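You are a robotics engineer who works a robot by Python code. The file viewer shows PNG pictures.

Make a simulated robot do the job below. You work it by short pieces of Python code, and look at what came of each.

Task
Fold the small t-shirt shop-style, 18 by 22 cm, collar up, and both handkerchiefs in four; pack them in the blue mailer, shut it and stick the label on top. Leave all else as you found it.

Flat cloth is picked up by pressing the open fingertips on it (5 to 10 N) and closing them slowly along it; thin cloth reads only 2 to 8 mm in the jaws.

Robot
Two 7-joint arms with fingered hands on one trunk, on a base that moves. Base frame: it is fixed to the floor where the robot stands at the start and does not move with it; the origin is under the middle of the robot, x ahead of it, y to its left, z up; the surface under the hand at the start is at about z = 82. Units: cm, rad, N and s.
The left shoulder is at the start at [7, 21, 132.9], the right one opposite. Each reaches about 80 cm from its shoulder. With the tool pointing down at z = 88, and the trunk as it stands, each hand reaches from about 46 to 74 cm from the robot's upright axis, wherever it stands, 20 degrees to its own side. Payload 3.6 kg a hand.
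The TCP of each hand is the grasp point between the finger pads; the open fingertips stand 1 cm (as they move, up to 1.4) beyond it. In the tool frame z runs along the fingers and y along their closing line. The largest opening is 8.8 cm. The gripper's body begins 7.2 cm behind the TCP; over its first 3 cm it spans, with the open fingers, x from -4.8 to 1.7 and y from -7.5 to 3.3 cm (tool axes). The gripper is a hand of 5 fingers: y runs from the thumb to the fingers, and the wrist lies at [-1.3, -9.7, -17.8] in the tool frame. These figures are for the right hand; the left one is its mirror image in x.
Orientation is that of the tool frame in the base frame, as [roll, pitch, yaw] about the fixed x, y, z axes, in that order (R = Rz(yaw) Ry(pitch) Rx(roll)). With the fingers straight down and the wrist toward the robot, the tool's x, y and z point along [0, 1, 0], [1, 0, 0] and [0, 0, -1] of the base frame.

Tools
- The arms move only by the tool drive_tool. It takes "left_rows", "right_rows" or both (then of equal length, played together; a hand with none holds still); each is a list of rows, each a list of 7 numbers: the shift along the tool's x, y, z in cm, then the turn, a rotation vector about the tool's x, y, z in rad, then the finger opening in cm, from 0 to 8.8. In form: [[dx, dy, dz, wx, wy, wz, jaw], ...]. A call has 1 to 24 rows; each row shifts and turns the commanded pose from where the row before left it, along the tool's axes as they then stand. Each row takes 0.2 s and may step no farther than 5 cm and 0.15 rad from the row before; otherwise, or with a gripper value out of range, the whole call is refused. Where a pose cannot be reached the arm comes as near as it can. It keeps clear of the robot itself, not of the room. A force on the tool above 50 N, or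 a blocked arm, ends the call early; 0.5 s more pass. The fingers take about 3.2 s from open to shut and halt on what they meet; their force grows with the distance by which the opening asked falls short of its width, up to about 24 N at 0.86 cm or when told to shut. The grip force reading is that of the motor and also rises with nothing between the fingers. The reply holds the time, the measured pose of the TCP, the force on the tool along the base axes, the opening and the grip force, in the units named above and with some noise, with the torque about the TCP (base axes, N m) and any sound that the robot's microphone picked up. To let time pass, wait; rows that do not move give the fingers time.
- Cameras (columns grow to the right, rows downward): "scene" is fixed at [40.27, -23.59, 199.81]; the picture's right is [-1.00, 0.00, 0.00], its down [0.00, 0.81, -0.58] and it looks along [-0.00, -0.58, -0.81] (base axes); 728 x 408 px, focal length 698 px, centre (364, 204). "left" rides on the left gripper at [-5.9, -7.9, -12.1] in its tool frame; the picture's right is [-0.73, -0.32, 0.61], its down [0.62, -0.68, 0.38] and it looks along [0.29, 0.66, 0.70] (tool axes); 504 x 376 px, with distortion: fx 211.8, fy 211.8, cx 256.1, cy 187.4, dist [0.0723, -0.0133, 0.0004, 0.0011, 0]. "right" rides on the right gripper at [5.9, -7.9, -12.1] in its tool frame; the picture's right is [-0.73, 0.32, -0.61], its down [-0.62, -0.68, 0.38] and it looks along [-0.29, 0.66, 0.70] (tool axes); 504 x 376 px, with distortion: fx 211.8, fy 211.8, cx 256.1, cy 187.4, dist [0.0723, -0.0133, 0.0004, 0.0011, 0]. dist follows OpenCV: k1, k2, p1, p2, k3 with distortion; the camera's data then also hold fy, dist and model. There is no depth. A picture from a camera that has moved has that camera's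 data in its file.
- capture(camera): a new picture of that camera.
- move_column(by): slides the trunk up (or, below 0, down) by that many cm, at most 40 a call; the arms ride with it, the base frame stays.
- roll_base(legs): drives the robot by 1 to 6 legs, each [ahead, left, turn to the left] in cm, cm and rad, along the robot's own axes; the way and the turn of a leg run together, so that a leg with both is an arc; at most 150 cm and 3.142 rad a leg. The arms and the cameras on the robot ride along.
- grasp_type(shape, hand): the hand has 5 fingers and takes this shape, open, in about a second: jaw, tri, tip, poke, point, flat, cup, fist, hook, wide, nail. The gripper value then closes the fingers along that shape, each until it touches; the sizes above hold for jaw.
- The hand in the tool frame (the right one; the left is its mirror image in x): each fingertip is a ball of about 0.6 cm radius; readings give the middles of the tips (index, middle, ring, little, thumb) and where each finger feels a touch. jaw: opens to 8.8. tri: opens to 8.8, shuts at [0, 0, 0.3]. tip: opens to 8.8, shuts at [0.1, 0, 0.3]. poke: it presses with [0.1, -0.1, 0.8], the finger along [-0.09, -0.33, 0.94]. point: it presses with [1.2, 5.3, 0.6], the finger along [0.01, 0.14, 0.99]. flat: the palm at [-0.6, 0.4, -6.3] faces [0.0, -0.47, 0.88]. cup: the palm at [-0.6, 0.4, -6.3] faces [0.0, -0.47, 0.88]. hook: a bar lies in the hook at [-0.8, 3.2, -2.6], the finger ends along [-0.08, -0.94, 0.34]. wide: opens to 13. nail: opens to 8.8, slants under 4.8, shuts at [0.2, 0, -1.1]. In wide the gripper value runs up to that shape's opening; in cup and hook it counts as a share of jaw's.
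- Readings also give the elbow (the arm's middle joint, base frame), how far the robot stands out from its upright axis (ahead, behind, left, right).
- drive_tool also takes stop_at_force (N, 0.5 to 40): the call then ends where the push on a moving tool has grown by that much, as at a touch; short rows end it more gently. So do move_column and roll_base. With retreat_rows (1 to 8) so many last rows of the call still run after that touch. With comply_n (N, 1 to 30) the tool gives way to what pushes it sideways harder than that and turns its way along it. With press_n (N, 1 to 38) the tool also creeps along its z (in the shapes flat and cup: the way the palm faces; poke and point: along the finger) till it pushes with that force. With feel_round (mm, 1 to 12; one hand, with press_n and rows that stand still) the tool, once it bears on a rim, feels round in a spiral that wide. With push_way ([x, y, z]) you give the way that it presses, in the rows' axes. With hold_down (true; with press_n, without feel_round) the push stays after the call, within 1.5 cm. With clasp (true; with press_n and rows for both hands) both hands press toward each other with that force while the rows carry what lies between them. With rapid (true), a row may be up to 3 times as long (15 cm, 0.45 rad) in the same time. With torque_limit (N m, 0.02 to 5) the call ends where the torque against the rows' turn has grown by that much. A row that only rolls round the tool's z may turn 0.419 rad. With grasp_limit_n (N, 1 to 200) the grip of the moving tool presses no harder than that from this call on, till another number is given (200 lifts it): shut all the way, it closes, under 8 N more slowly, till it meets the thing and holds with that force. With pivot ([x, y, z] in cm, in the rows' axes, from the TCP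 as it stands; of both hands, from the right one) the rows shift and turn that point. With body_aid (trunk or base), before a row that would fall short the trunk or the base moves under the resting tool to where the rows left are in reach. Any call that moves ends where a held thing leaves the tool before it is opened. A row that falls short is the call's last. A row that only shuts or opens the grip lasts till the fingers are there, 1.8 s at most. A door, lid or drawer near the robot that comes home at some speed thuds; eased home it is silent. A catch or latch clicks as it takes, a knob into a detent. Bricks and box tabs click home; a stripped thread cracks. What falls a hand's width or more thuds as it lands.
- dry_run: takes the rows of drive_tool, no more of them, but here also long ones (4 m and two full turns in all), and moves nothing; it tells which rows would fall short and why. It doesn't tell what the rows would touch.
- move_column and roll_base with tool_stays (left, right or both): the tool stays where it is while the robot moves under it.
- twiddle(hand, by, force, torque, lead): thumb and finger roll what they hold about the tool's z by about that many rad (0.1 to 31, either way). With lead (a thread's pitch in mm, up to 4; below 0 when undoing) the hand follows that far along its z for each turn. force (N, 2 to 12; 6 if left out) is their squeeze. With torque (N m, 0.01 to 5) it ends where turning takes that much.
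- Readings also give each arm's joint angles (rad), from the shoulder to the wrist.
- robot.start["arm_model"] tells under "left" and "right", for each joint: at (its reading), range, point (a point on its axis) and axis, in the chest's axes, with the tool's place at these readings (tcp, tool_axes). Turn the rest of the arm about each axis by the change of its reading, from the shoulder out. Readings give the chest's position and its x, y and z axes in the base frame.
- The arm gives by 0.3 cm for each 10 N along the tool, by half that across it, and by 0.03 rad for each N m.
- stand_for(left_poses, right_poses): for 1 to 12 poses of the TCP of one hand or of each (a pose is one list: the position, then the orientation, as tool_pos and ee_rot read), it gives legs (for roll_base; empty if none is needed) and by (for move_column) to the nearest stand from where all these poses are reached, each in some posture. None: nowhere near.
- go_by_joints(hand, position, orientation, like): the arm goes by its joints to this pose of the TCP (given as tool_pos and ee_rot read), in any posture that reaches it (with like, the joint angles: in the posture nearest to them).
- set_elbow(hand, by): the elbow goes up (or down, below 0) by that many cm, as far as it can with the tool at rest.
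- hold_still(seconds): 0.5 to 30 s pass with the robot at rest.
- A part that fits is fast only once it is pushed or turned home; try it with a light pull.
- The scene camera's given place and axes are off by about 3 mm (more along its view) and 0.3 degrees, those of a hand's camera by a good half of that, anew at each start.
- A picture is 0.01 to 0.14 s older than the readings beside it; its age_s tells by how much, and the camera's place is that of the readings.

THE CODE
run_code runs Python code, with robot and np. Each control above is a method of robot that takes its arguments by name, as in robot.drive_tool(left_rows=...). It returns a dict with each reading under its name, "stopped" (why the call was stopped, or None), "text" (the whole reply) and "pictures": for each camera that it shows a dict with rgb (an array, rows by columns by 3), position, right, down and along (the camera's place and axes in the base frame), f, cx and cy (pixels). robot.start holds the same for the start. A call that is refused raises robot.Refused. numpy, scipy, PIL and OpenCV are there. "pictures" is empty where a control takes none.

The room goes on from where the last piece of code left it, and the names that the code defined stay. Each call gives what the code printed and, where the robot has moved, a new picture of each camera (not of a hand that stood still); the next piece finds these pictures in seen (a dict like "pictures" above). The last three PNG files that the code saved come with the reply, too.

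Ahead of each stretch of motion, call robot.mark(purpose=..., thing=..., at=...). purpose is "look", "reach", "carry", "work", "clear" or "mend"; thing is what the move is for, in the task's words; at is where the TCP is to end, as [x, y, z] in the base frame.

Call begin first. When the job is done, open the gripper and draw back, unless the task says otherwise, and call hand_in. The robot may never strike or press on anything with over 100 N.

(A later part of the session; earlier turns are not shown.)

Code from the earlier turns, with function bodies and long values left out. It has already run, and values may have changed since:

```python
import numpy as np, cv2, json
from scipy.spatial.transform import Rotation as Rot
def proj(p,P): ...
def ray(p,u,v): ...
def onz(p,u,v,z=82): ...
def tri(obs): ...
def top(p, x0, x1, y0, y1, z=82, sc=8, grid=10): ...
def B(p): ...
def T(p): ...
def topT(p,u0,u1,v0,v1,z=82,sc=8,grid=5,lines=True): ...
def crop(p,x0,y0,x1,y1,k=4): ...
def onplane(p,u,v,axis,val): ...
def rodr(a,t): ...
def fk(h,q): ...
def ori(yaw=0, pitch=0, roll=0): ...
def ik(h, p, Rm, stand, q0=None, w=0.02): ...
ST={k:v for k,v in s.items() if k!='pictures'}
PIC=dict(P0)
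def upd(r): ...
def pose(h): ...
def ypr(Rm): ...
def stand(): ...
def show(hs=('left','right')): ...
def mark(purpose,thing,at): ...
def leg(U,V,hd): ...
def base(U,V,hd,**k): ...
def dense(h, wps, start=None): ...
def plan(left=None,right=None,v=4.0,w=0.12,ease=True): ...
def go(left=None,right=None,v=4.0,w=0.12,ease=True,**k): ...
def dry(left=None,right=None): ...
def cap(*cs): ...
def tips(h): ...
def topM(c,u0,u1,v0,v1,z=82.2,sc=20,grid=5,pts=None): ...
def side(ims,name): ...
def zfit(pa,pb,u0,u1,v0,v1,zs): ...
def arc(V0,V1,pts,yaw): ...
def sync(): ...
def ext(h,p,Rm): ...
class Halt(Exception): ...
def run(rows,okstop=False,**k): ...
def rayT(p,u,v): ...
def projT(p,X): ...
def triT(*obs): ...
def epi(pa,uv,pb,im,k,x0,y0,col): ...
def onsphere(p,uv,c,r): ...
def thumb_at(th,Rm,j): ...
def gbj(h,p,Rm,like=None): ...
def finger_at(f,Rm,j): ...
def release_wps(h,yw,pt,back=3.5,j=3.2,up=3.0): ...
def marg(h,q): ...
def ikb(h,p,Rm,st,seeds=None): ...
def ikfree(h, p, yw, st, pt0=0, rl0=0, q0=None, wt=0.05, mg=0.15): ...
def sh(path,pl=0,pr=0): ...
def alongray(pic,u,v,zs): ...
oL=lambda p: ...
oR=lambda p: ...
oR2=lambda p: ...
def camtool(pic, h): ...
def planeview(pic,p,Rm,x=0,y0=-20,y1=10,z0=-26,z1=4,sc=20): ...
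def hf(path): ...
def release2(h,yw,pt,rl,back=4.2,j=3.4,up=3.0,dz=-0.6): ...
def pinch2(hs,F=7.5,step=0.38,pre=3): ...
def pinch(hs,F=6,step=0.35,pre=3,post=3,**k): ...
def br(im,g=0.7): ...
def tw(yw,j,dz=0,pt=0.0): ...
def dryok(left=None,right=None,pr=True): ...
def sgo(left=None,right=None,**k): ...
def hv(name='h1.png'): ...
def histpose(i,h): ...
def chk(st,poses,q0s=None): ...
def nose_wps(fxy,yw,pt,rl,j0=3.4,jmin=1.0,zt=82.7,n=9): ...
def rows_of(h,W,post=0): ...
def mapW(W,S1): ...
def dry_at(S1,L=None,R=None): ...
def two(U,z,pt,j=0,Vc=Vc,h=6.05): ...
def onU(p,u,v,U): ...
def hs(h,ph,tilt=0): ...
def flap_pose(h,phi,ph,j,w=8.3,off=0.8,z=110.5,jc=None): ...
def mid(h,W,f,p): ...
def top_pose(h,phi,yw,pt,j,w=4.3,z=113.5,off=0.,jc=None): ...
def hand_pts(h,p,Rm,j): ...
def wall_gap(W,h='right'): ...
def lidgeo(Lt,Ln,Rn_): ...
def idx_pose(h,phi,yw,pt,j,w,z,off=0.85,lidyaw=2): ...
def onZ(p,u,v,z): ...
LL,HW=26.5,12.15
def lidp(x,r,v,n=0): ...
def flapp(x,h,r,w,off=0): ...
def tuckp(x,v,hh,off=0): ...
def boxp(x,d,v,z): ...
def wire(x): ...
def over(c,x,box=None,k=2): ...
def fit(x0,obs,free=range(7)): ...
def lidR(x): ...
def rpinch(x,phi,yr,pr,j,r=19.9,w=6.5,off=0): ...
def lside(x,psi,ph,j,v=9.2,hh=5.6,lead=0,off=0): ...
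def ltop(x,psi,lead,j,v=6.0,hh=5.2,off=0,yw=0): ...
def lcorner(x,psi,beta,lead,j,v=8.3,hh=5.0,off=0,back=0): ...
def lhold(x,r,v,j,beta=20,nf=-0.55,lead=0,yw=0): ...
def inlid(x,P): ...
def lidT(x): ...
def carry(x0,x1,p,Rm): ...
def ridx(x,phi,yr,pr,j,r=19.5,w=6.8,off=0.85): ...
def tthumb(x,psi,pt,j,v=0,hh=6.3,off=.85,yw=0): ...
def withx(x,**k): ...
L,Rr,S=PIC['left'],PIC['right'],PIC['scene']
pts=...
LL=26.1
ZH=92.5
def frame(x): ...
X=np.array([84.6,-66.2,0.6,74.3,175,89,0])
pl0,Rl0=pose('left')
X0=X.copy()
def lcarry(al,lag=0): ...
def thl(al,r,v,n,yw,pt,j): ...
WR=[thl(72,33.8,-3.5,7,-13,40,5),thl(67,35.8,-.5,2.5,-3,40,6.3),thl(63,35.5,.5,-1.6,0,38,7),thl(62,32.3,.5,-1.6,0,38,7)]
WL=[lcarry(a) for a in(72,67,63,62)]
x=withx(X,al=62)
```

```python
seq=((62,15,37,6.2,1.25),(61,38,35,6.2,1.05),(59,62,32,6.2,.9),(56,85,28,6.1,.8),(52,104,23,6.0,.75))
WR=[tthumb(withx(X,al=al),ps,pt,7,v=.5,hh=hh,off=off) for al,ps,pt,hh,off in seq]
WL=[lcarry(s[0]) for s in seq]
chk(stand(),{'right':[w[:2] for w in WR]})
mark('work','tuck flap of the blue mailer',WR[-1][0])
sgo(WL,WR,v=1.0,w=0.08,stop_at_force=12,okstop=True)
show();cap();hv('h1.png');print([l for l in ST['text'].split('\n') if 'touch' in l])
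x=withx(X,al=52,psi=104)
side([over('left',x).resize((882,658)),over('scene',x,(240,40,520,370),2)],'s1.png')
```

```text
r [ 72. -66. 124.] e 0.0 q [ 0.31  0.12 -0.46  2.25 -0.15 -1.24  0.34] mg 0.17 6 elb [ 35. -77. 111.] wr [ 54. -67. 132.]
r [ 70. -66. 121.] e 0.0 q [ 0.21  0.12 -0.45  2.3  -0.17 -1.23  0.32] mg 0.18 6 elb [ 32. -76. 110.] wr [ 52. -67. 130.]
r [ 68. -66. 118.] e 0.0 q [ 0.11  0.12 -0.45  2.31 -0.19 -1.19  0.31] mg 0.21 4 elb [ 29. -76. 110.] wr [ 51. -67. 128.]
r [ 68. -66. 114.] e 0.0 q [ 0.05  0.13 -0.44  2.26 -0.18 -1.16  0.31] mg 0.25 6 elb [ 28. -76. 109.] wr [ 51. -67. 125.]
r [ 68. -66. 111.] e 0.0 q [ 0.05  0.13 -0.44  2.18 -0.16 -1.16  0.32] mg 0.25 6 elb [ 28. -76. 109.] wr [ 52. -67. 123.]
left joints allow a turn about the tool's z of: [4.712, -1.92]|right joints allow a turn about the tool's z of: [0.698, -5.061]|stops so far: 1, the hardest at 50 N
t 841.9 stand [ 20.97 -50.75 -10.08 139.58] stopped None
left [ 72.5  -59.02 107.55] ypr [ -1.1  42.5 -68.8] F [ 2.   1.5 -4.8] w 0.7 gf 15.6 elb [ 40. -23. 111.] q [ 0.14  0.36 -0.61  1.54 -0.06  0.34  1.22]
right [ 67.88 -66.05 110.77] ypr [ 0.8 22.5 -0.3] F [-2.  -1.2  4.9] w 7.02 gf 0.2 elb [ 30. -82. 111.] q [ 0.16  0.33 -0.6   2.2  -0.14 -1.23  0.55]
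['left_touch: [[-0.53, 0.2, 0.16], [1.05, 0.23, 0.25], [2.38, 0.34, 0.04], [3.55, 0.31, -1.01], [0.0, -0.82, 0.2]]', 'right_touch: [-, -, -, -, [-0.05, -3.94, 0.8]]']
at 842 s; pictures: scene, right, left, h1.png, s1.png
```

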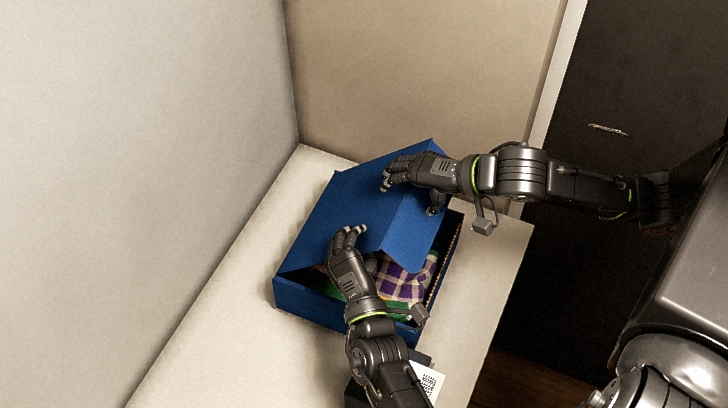

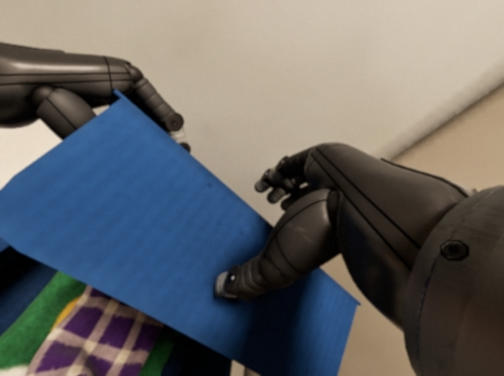

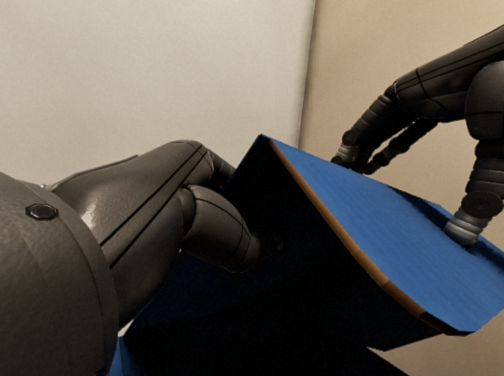

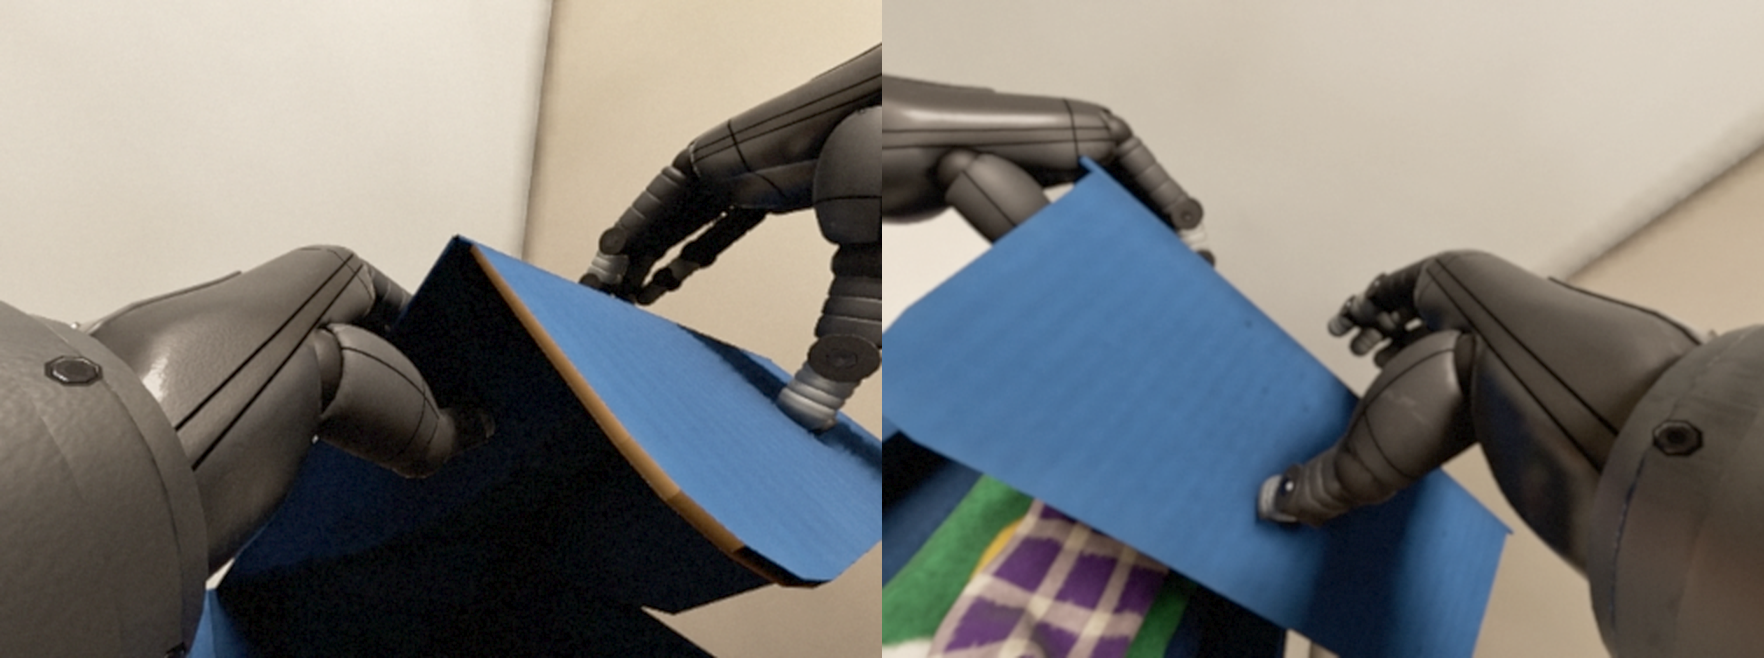

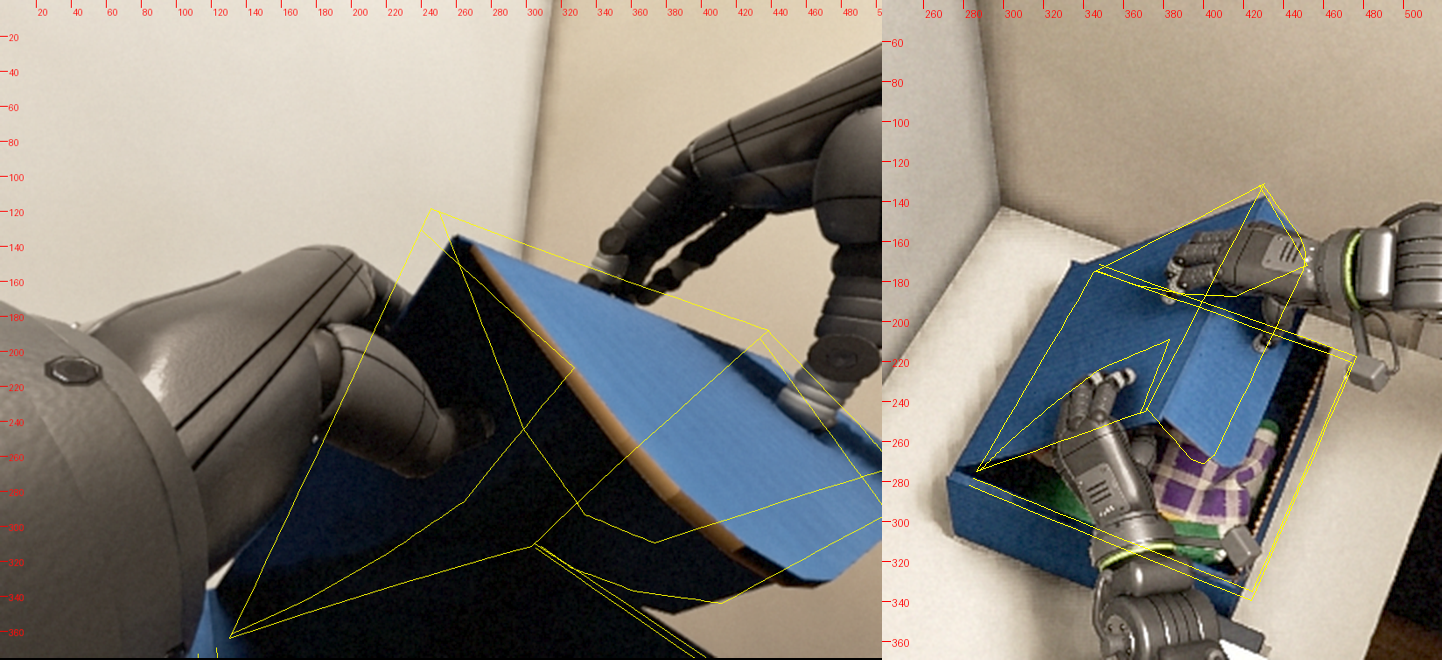

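```python
L,Rr,S=PIC['left'],PIC['right'],PIC['scene']
side([br(crop(L,240,110,504,376,3)),br(crop(Rr,0,70,380,376,2))],'a.png');br(crop(S,260,120,490,360,5)).save('c.png')
X=fit(withx(X,U=87,al=43,psi=88),[('left',261,134.5,lambda x:lidp(x,LL,HW)),('right',114,91,lambda x:lidp(x,LL,HW)),('right',360,304,lambda x:lidp(x,LL,-HW)),('scene',430.5,137.5,lambda x:lidp(x,LL,-HW)),('scene',271.5,277,lambda x:boxp(x,0,13.5,92.2)),('scene',334,169.5,lambda x:boxp(x,0,-13.5,92.2)),('scene',463.5,213,lambda x:boxp(x,26.4,-13.5,92.2)),('right',12,245,lambda x:tuckp(x,9.9,8)),('left',455,332,lambda x:tuckp(x,9.9,8))],[0,1,2,3,6])
side([over('left',X).resize((882,658)),over('right',X).resize((882,658))],'b.png')
print(inlid(X,tips('left')));print(inlid(X,tips('right')))
```

```text
[ 87.2 -66.1   1.9  46.  175.   89.   78.6] [1.38 0.45 0.62 0.31 0.63 0.63 0.44 0.16 0.05]
[[21.18  7.15 -0.73]
 [19.74  7.57 -0.72]
 [18.56  8.33 -0.74]
 [17.67  9.62 -0.71]
 [20.68  7.44  1.08]]
[[24.75  1.07 -2.52]
 [24.62 -0.43 -2.47]
 [25.1  -1.7  -2.58]
 [26.3  -3.01 -3.04]
 [27.76  0.68  5.09]]
at 842 s; pictures: a.png, c.png, b.png
```

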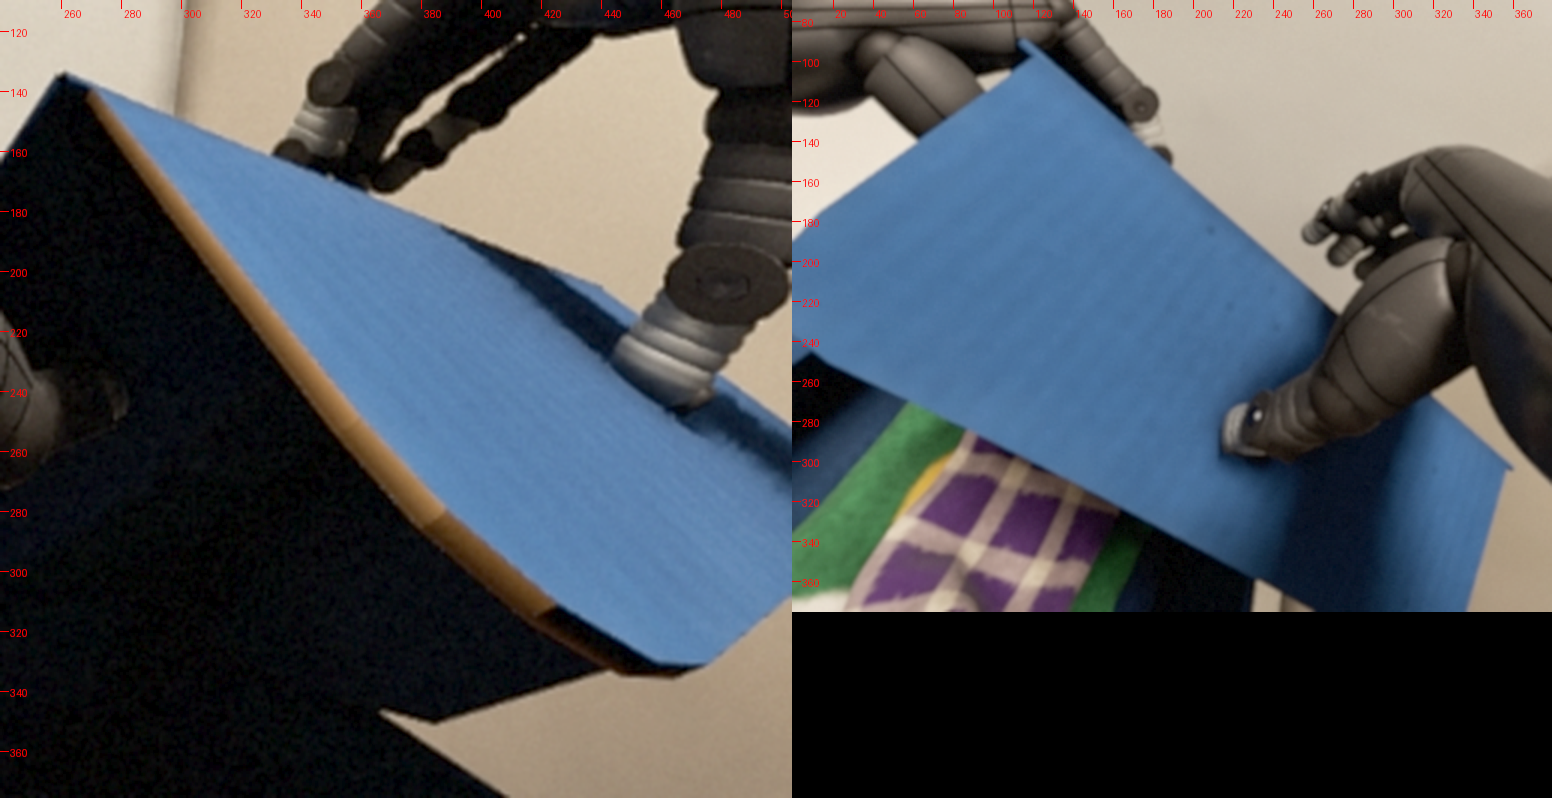

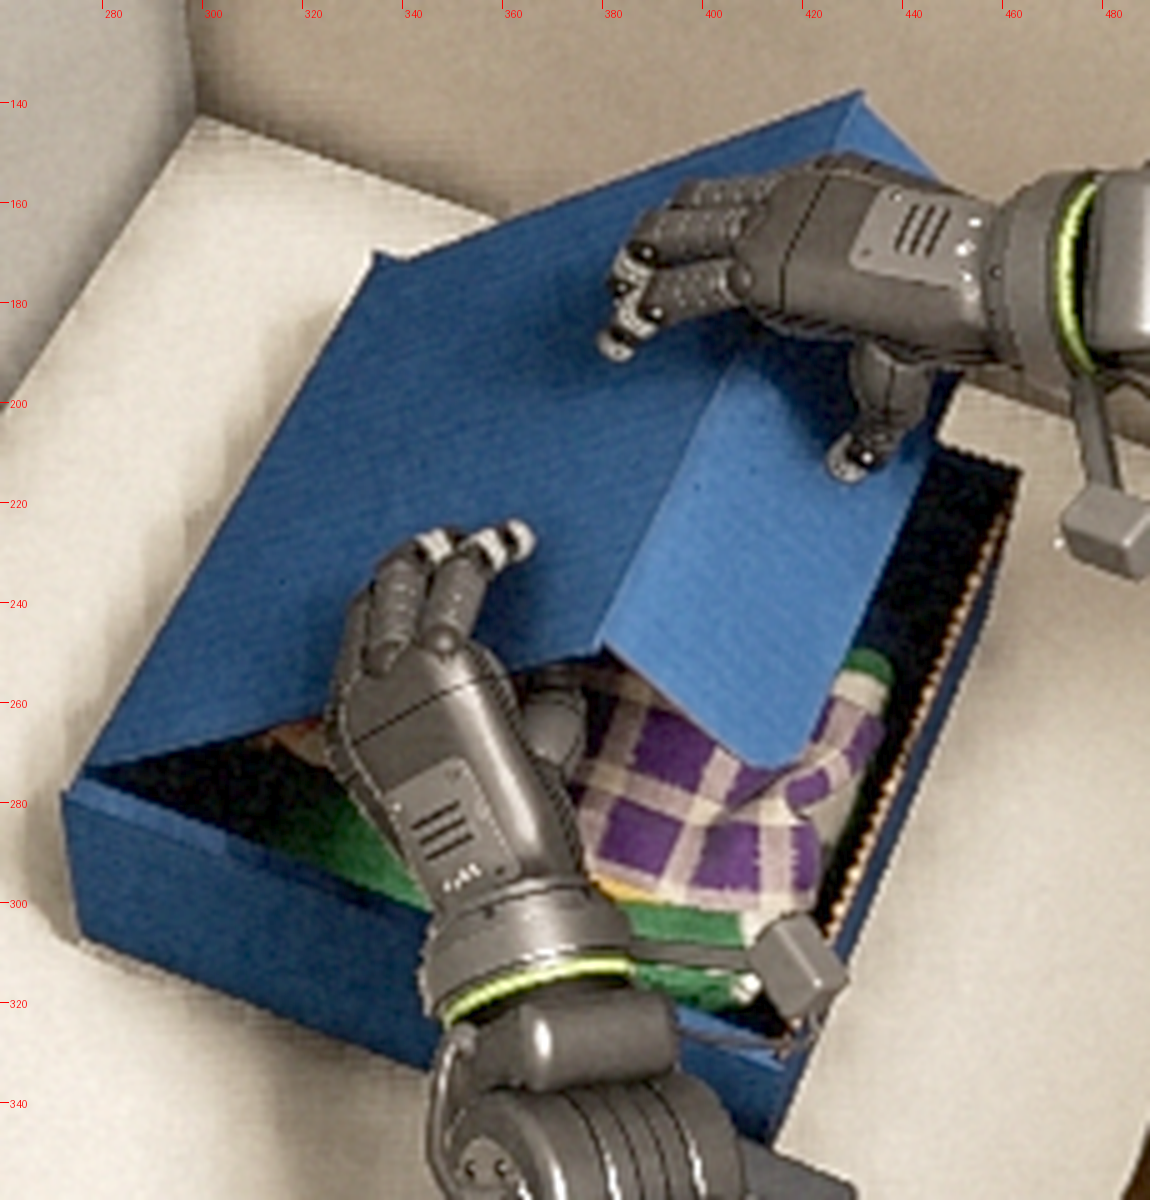

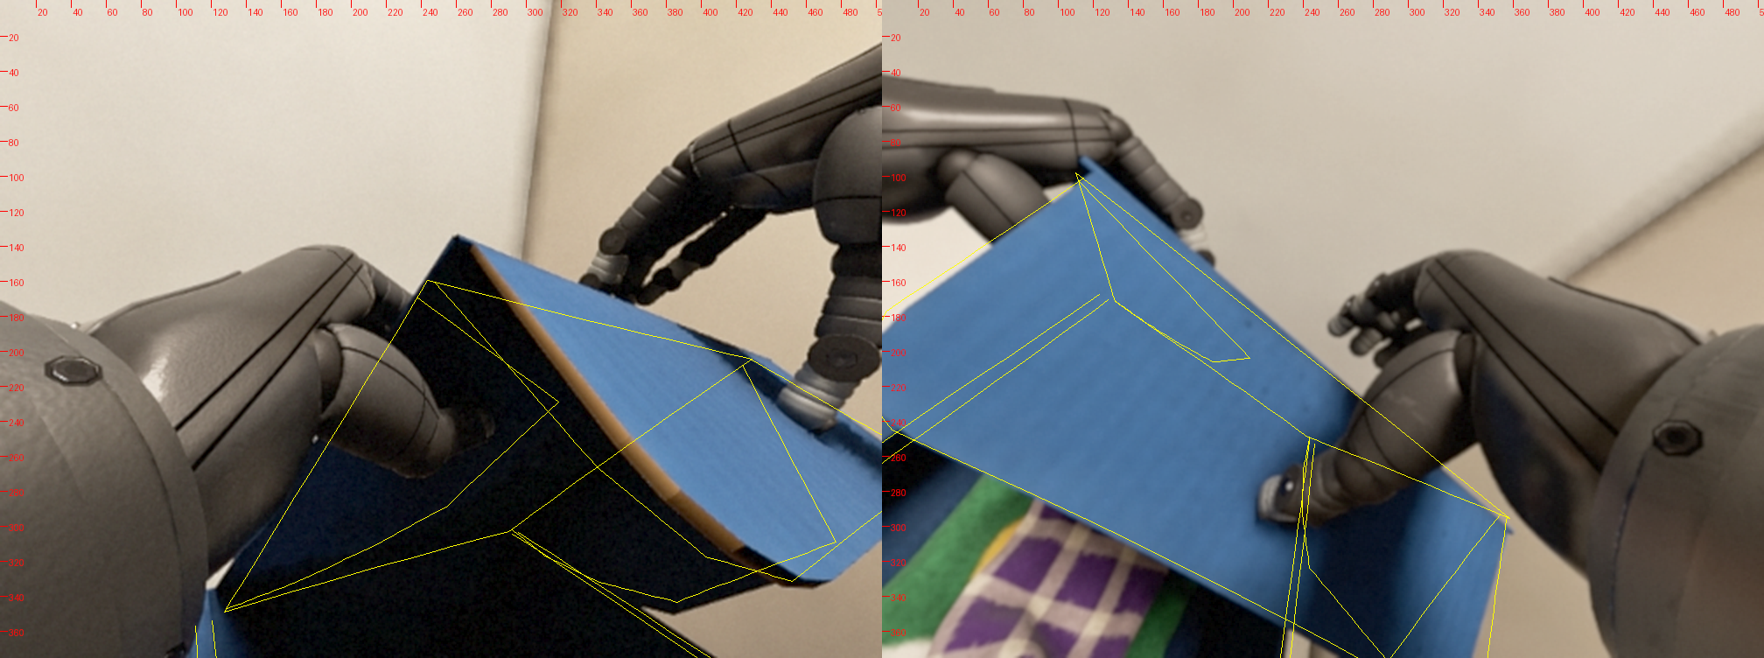

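```python
pts={'Ln_LR':[(L,261,134.5),(Rr,114,91)],'Ln_all':[(L,261,134.5),(Rr,114,91),(S,380,247)],'Rn':[(Rr,360,304),(S,431,137.5),(L,439,205)],'tuckL':[(Rr,11,245),(L,474,331),(S,417.5,272)],'BL':[(L,121,337),(S,271.7,277.5)]}
for k,o in pts.items():
    P,e=triT(*o);print(k,P,e)
for k,(u,v) in {'BL':(271.7,277.5),'BR':(334.5,169.8),'FR':(463.5,213)}.items(): print(k,[onZ(S,u,v,z) for z in(92.2,93.2,94.2)])
print('BLb',[onZ(S,275.5,306,z) for z in(82.1,83.1,84.1)],'FLb',onZ(S,413,349,82.1))
print(tips('left').round(1),tips('right').round(1))
```

```text
Ln_LR [ 67.81 -54.83 112.31] [0.1, 0.1]
Ln_all [ 67.49 -54.84 112.33] [0.25, 0.18, 0.23]
Rn [ 68.59 -78.65 111.3 ] [0.08, 0.07, 0.03]
tuckL [ 61.71 -56.8  107.03] [0.44, 0.24, 0.52]
BL [ 86.35 -52.58  93.85] [0.55, 0.55]
BL [array([ 86.8, -52.7,  92.2]), array([ 86.4, -52.3,  93.2]), array([ 86. , -51.8,  94.2])]
BR [array([ 87.4, -79. ,  92.2]), array([ 87. , -78.3,  93.2]), array([ 86.7, -77.7,  94.2])]
FR [array([ 60.9, -80. ,  92.2]), array([ 60.7, -79.2,  93.2]), array([ 60.6, -78.5,  94.2])]
BLb [array([ 86.9, -52.2,  82.1]), array([ 86.6, -51.8,  83.1]), array([ 86.2, -51.4,  84.1])] FLb [ 60.2 -55.1  82.1]
[[ 72.7 -59.4 108.2]
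 [ 73.7 -58.9 107.2]
 [ 74.5 -58.1 106.4]
 [ 75.1 -56.8 105.7]
 [ 71.8 -59.1 106.6]] [[ 71.7 -65.5 112.1]
 [ 71.9 -67.  111.9]
 [ 71.6 -68.3 112.3]
 [ 71.2 -69.6 113.5]
 [ 64.2 -66.1 108.9]]
at 842 s; pictures: none, as the robot has not moved
```

```python
def squeeze(x,psi,hh=5.1,d=5.1,v=.3,extra=0,off=.75):
    x=withx(x,psi=psi);Pt=tuckp(x,v,hh,off);Pf=lidp(x,LL-d,v,-off);y=Pf-Pt;n=np.linalg.norm(y);y/=n
    xa=frame(x)[2];Rm=np.c_[xa,y,np.cross(xa,y)]
    return ((Pt+Pf)/2-.25*Rm[:,2],Rm,float(n-1.2-extra))
def lcar(x,lag=0):
    p,Rm=carry(X0,x,pl0,Rl0);return (p,Rot.from_euler('y',lag,degrees=True).as_matrix()@Rm,0)
Xa=np.array([86.5,-66.2,1.0,41,175,89,92])
for al,ps,d in((44,88,3.2),(41,94,4.6),(38,106,5.1),(30,106,5.1),(17,106,5.1)):
    w_=squeeze(withx(Xa,al=al),ps,d=d);print(al,ps,ypr(w_[1]).round(0),round(w_[2],2));chk(stand(),{'right':[w_[:2]],'left':[lcar(withx(Xa,al=al),3)[:2]]})
```

```text
44 88 [ 1. 11.  0.] 5.94
r [ 67. -66. 109.] e 0.02 q [ 0.26  0.34 -0.61  2.13  0.04 -1.39  0.55] mg 0.02 6 elb [ 32. -83. 112.] wr [ 54. -68. 124.]
l [ 72. -59. 106.] e 0.0 q [ 0.17  0.32 -0.63  1.4   0.    0.49  1.08] mg 0.72 2 elb [ 40. -24. 111.] wr [ 62. -42. 102.]
41 94 [ 1.  9. -0.] 6.52
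r [ 67. -66. 107.] e 0.0 q [ 0.15  0.17 -0.47  2.09 -0.03 -1.38  0.34] mg 0.03 6 elb [ 30. -78. 110.] wr [ 55. -68. 123.]
l [ 72. -59. 105.] e 0.0 q [ 0.16  0.31 -0.63  1.36  0.    0.56  1.03] mg 0.71 2 elb [ 40. -25. 111.] wr [ 62. -42. 101.]
38 106 [ 1. 15.  0.] 6.14
r [ 67. -66. 105.] e 0.0 q [ 0.03  0.15 -0.44  2.09 -0.11 -1.18  0.31] mg 0.24 6 elb [ 27. -76. 109.] wr [ 53. -68. 120.]
l [ 71. -59. 104.] e 0.01 q [ 0.16  0.29 -0.64  1.31 -0.    0.64  0.98] mg 0.69 2 elb [ 40. -25. 110.] wr [ 61. -42. 100.]
30 106 [ 1. 23. -0.] 6.14
r [ 65. -66. 102.] e 0.0 q [-0.14  0.16 -0.42  2.07 -0.22 -0.87  0.35] mg 0.44 4 elb [ 22. -76. 109.] wr [ 49. -68. 115.]
l [ 69. -59. 102.] e 0.01 q [ 0.17  0.25 -0.66  1.15 -0.01  0.86  0.85] mg 0.56 6 elb [ 40. -27. 110.] wr [ 60. -42.  96.]
17 106 [ 1. 36.  0.] 6.14
r [ 64. -66.  97.] e 0.0 q [-0.25  0.25 -0.49  1.88 -0.79 -0.43  0.94] mg 0.63 4 elb [ 18. -78. 110.] wr [ 45. -68. 106.]
l [ 68. -59.  98.] e 0.01 q [ 0.29  0.12 -0.7   0.7  -0.04  1.28  0.65] mg 0.13 6 elb [ 43. -31. 111.] wr [ 60. -42.  90.]
at 842 s; pictures: none, as the robot has not moved
```

```python
WR=[squeeze(withx(Xa,al=43),88,d=3.4,extra=-1.0),squeeze(withx(Xa,al=40),93,d=4.9,extra=-.15),squeeze(withx(Xa,al=38),105,d=4.9,extra=.2)]
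WR[0]=(WR[0][0]+WR[0][1][:,1]*.5+[0,0,.5],WR[0][1],WR[0][2])
WL=[lcar(withx(Xa,al=43),4),lcar(withx(Xa,al=40),2),lcar(withx(Xa,al=38),2)]
WL[0]=(WL[0][0]+[0,0,.5],WL[0][1],0)
print(pose('right')[0],[(w[0].round(1),round(w[2],1)) for w in WR]);print(pose('left')[0],[w[0].round(1) for w in WL])
mark('work','tuck flap of the blue mailer',WR[-1][0])
sgo(WL,WR,v=.5,w=0.05,stop_at_force=14,okstop=True)
show();cap();print([l for l in ST['text'].split('\n') if 'touch' in l])
x=withx(Xa,al=38,psi=105)
side([over('left',x).resize((882,658)),over('right',x).resize((882,658))],'b.png');over('scene',x,(240,120,520,370),4).save('s1.png')
```

```text
[ 67.88 -66.05 110.77] [(array([ 67.3, -66.2, 108.7]), 7.1), (array([ 66.8, -66.2, 106.4]), 6.9), (array([ 66.7, -66.2, 105.4]), 5.9)]
[ 72.5  -59.02 107.55] [array([ 72. , -59.1, 106.1]), array([ 71.3, -59.1, 104.8]), array([ 70.9, -59.1, 104.3])]
left joints allow a turn about the tool's z of: [4.363, -1.745]|right joints allow a turn about the tool's z of: [0.698, -4.712]|stops so far: 1, the hardest at 50 N
t 845.2 stand [ 20.97 -50.75 -10.08 139.58] stopped None
left [ 70.94 -59.2  104.38] ypr [ -0.1  53.9 -69.7] F [ 1.7 -0.3 -2.5] w 0.42 gf 16.2 elb [ 39. -26. 110.] q [ 0.12  0.26 -0.57  1.32 -0.12  0.65  1.04]
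right [ 66.7  -66.21 105.31] ypr [ 1.  15.9 -0.1] F [-2.8  1.1  3.7] w 6.71 gf 5.2 elb [ 29. -82. 110.] q [ 0.11  0.33 -0.6   2.11 -0.1  -1.19  0.55]
['left_touch: [[-0.48, 0.22, 0.25], [0.97, 0.31, 0.34], [2.32, 0.16, 0.08], [3.55, 0.17, -1.08], [-0.02, -0.68, 0.37]]', 'right_touch: [[0.47, 3.44, 0.59], [-0.93, 3.5, 0.69], [-2.38, 3.22, 0.25], -, [-0.03, -3.53, 0.59]]']
at 845 s; pictures: scene, right, left, b.png, s1.png
```

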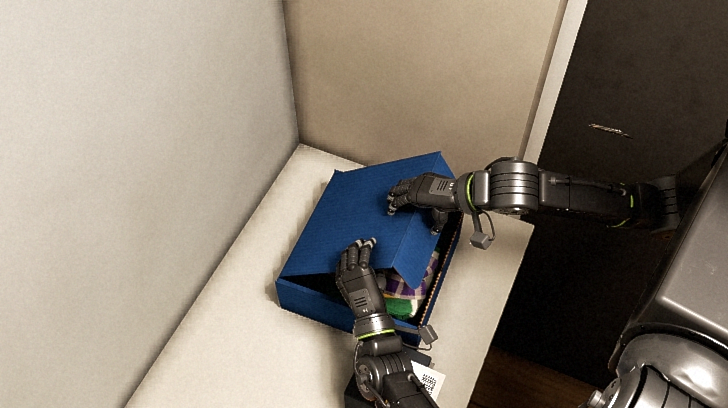

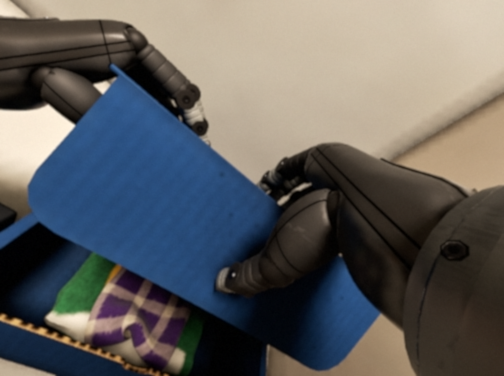

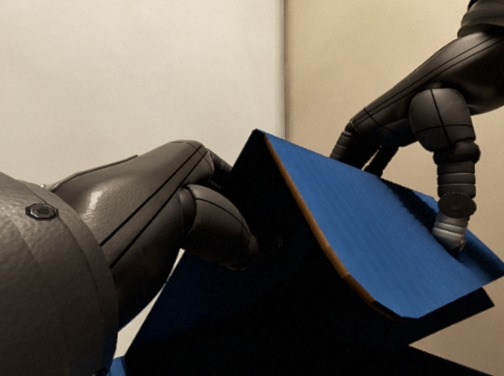

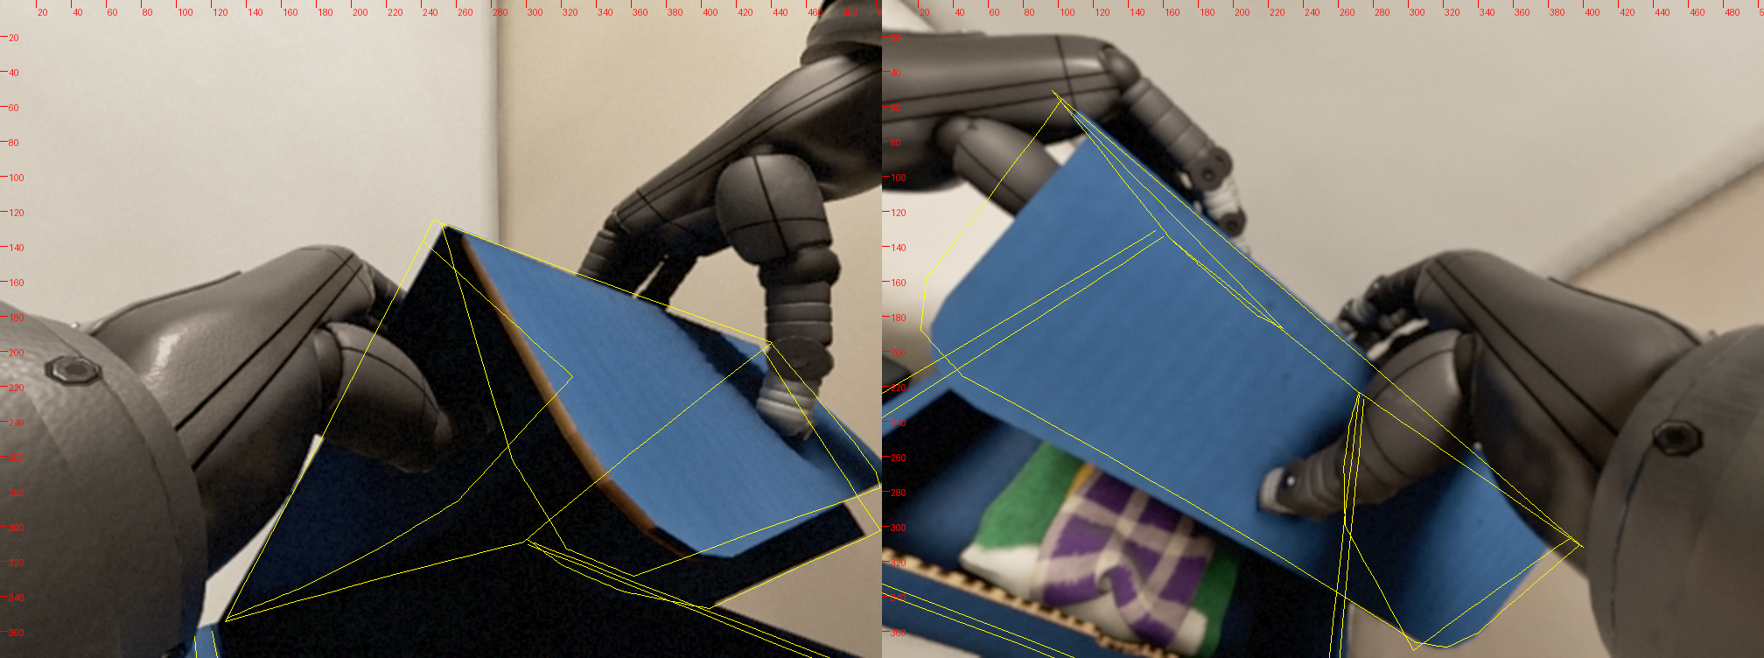

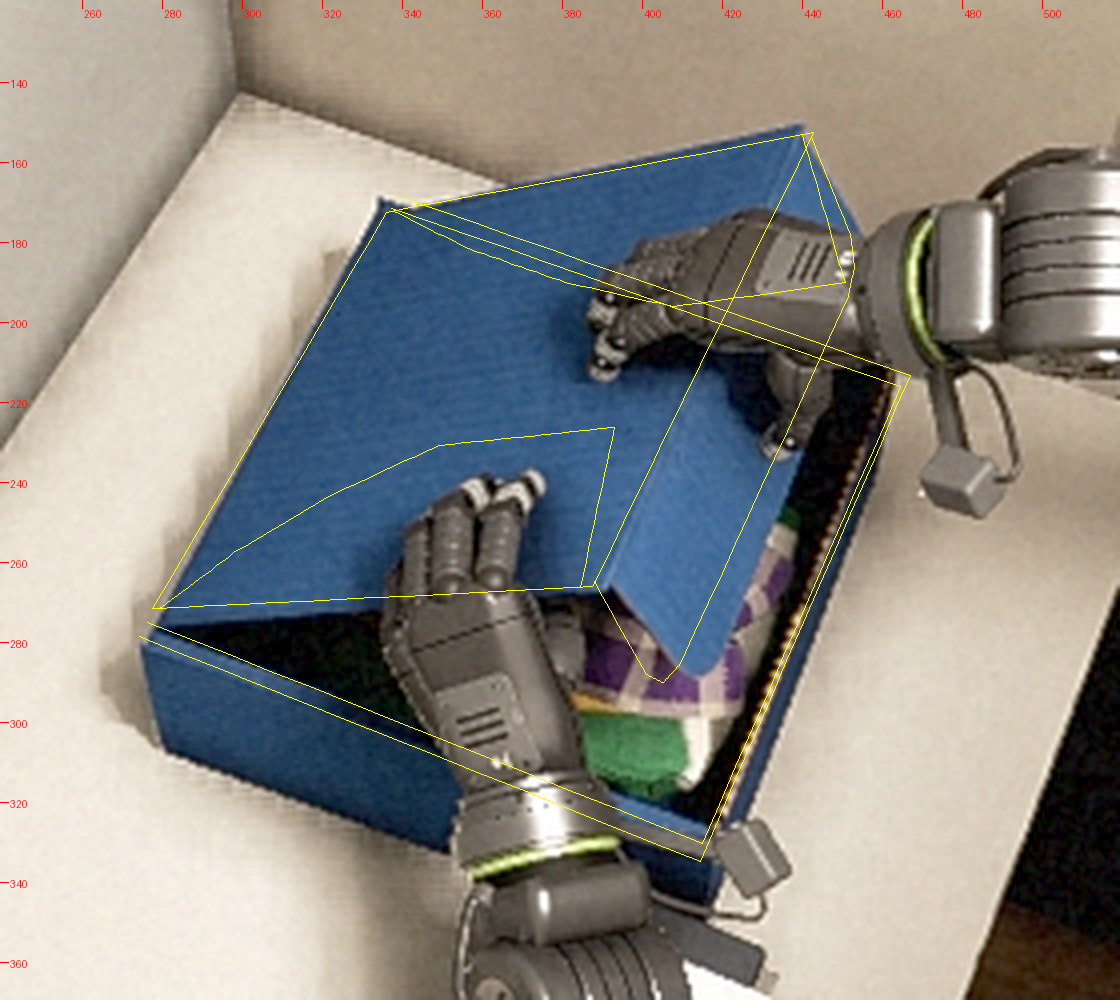

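```python
upd(robot.hold_still(seconds=0.8));show();cap()
L,Rr,S=PIC['left'],PIC['right'],PIC['scene']
br(crop(L,220,100,504,376,4)).save('a.png');br(crop(Rr,0,50,400,376,3)).save('b.png');br(crop(S,260,140,490,360,5)).save('c.png')
```

```text
t 846.0 stand [ 20.97 -50.75 -10.08 139.58] stopped None
left [ 70.96 -59.19 104.38] ypr [  0.1  53.9 -69.8] F [ 1.8 -0.1 -3.5] w 0.42 gf 15.4 elb [ 39. -26. 110.] q [ 0.12  0.26 -0.57  1.32 -0.12  0.65  1.04]
right [ 66.72 -66.2  105.31] ypr [ 1.1 15.9 -0.1] F [-2.9  1.   3.7] w 6.69 gf 5.0 elb [ 29. -82. 110.] q [ 0.11  0.33 -0.6   2.11 -0.1  -1.19  0.55]
at 846 s; pictures: scene, a.png, b.png, c.png
```

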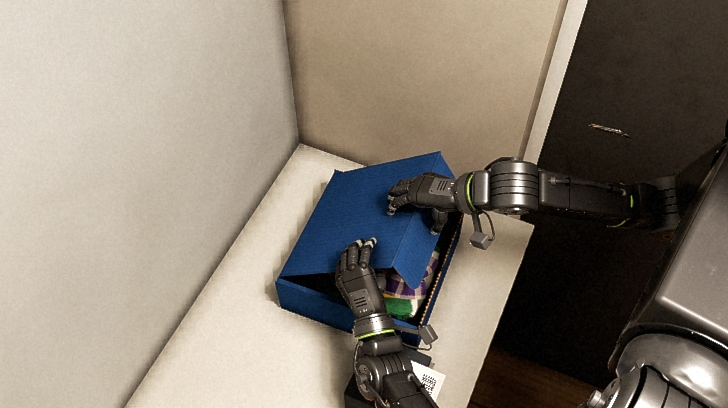

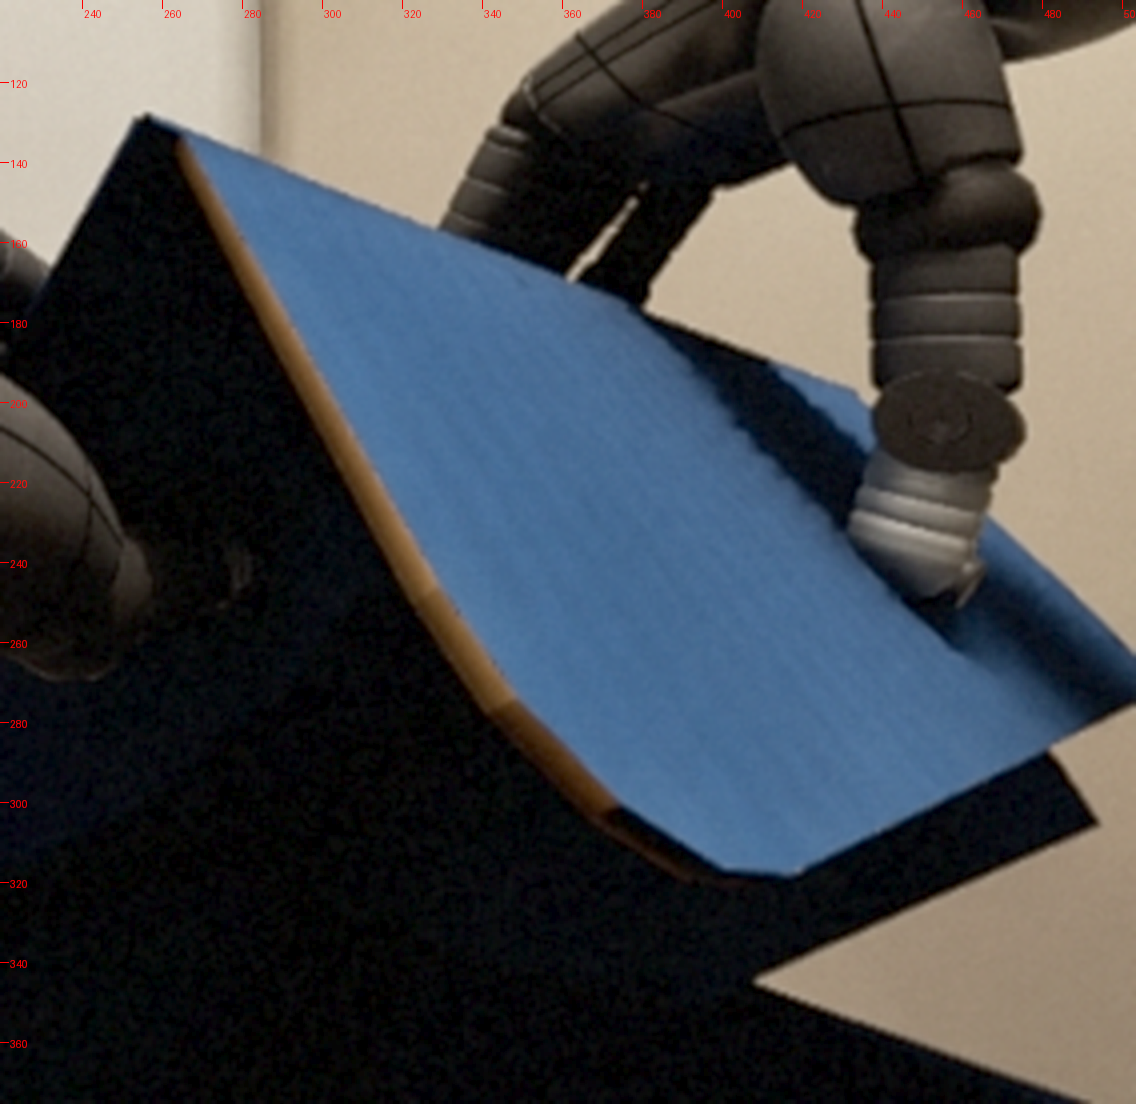

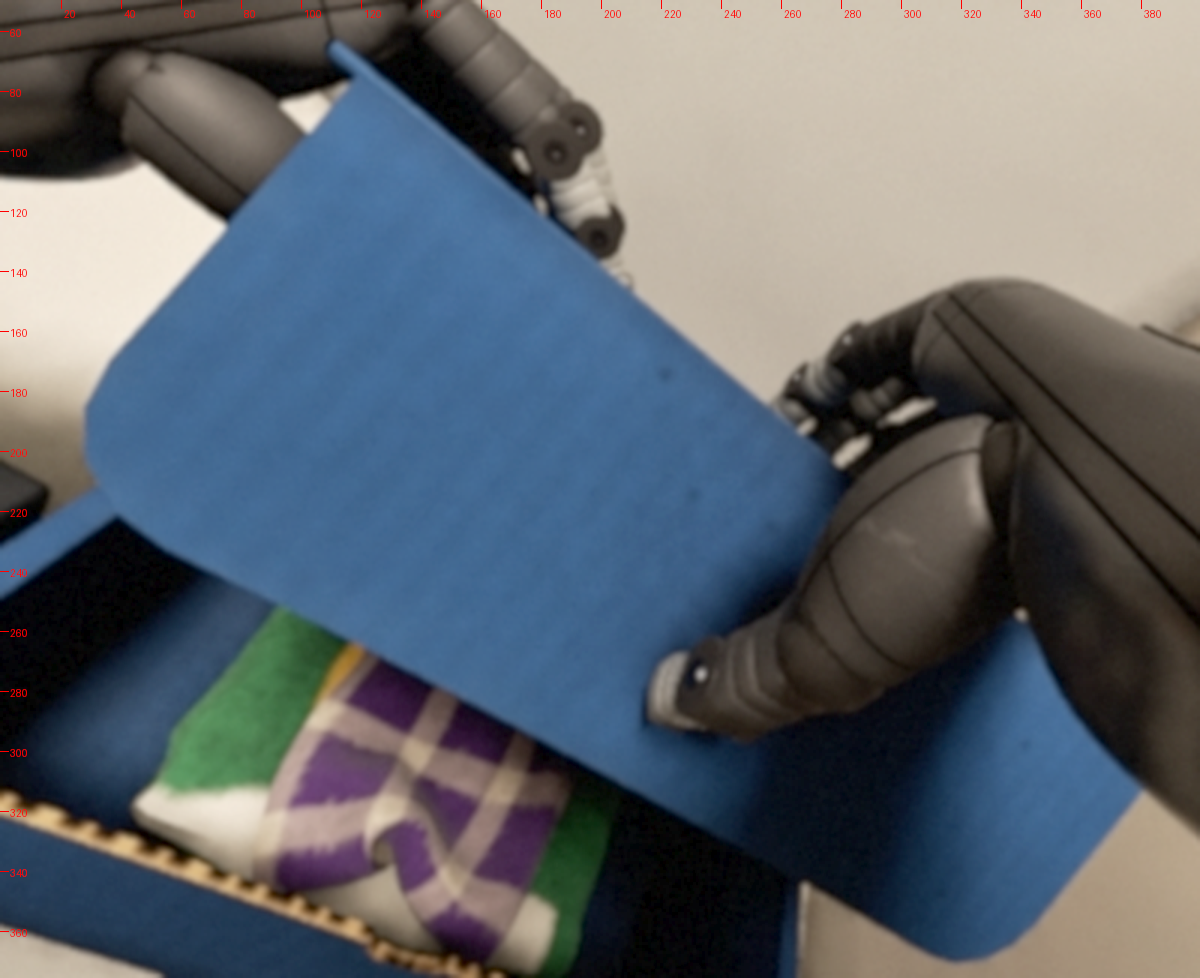

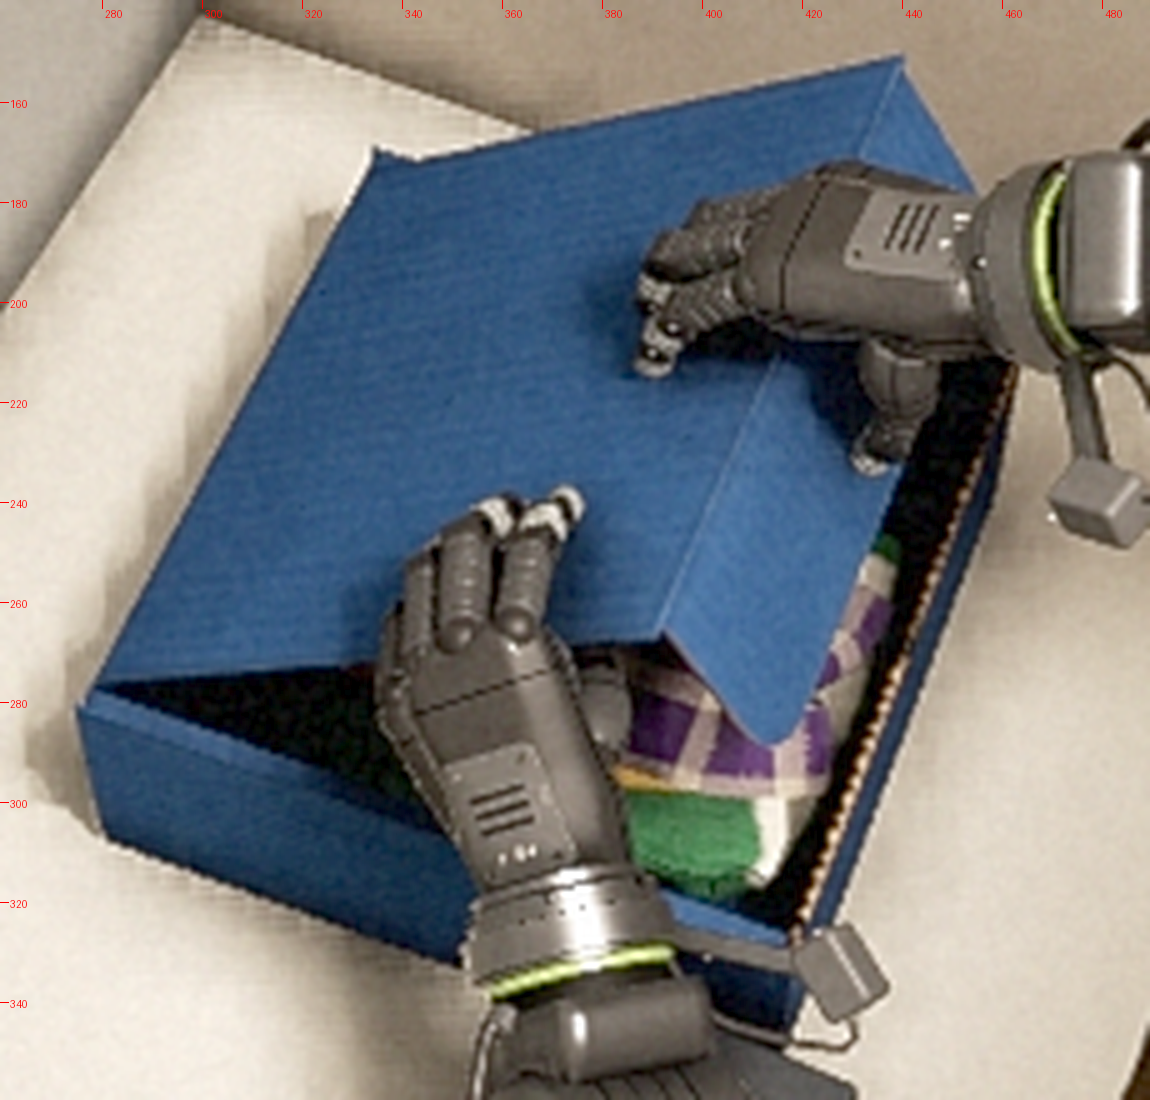

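```python
pts={'Ln':[(L,255.5,128.5),(Rr,110,63.5)],'Ltuck0':[(L,265,133),(Rr,117.5,76)],'Ledge':[(L,418,318),(Rr,54,233)],'L3':[(L,374,301),(Rr,28,185)],'Rn':[(L,433.5,197),(S,440,150.5)],'Ln_s':[(L,255.5,128.5),(S,391,267)]}
Q={}
for k,o in pts.items():
    P,e=triT(*o);Q[k]=P;print(k,P,e)
for k,(u,v) in {'BL':(275,281),'BR':(334.5,169),'FL':(418,327.5)}.items(): print(k,onZ(S,u,v,92.2))
print('rim',[onZ(Rr,u,v,92.2) for u,v in((2,315),(60,336),(120,358))],'outer',[onZ(Rr,u,v,92.2) for u,v in((2,321),(60,342),(115,362))])
d=Q['Ledge']-Q['Ltuck0'];print('tuck len',np.hypot(d[0],d[2]),'elev',np.degrees(np.arctan2(d[2],-d[0])))
print(tips('right').round(1))
```

```text
Ln [ 65.8  -54.93 108.55] [0.06, 0.06]
Ltuck0 [ 65.68 -55.41 108.41] [0.09, 0.09]
Ledge [ 61.73 -57.8  101.69] [0.12, 0.12]
L3 [ 62.18 -55.85 102.51] [0.49, 0.49]
Rn [ 66.82 -78.98 108.52] [0.04, 0.04]
Ln_s [ 65.29 -54.6  108.3 ] [0.06, 0.06]
BL [ 85.9 -52.3  92.2]
BR [ 87.5 -79.2  92.2]
FL [ 59.7 -54.6  92.2]
rim [array([ 60.8, -57.9,  92.2]), array([ 61. , -61.4,  92.2]), array([ 61.2, -65.8,  92.2])] outer [array([ 60.6, -58.2,  92.2]), array([ 60.7, -61.7,  92.2]), array([ 60.9, -65.7,  92.2])]
tuck len 7.794465136484905 elev -59.547165558005304
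[[ 70.5 -65.7 105.9]
 [ 70.5 -67.1 106. ]
 [ 70.3 -68.4 106.3]
 [ 70.1 -69.7 107.4]
 [ 63.  -66.3 103.9]]
at 846 s; pictures: none, as the robot has not moved
```

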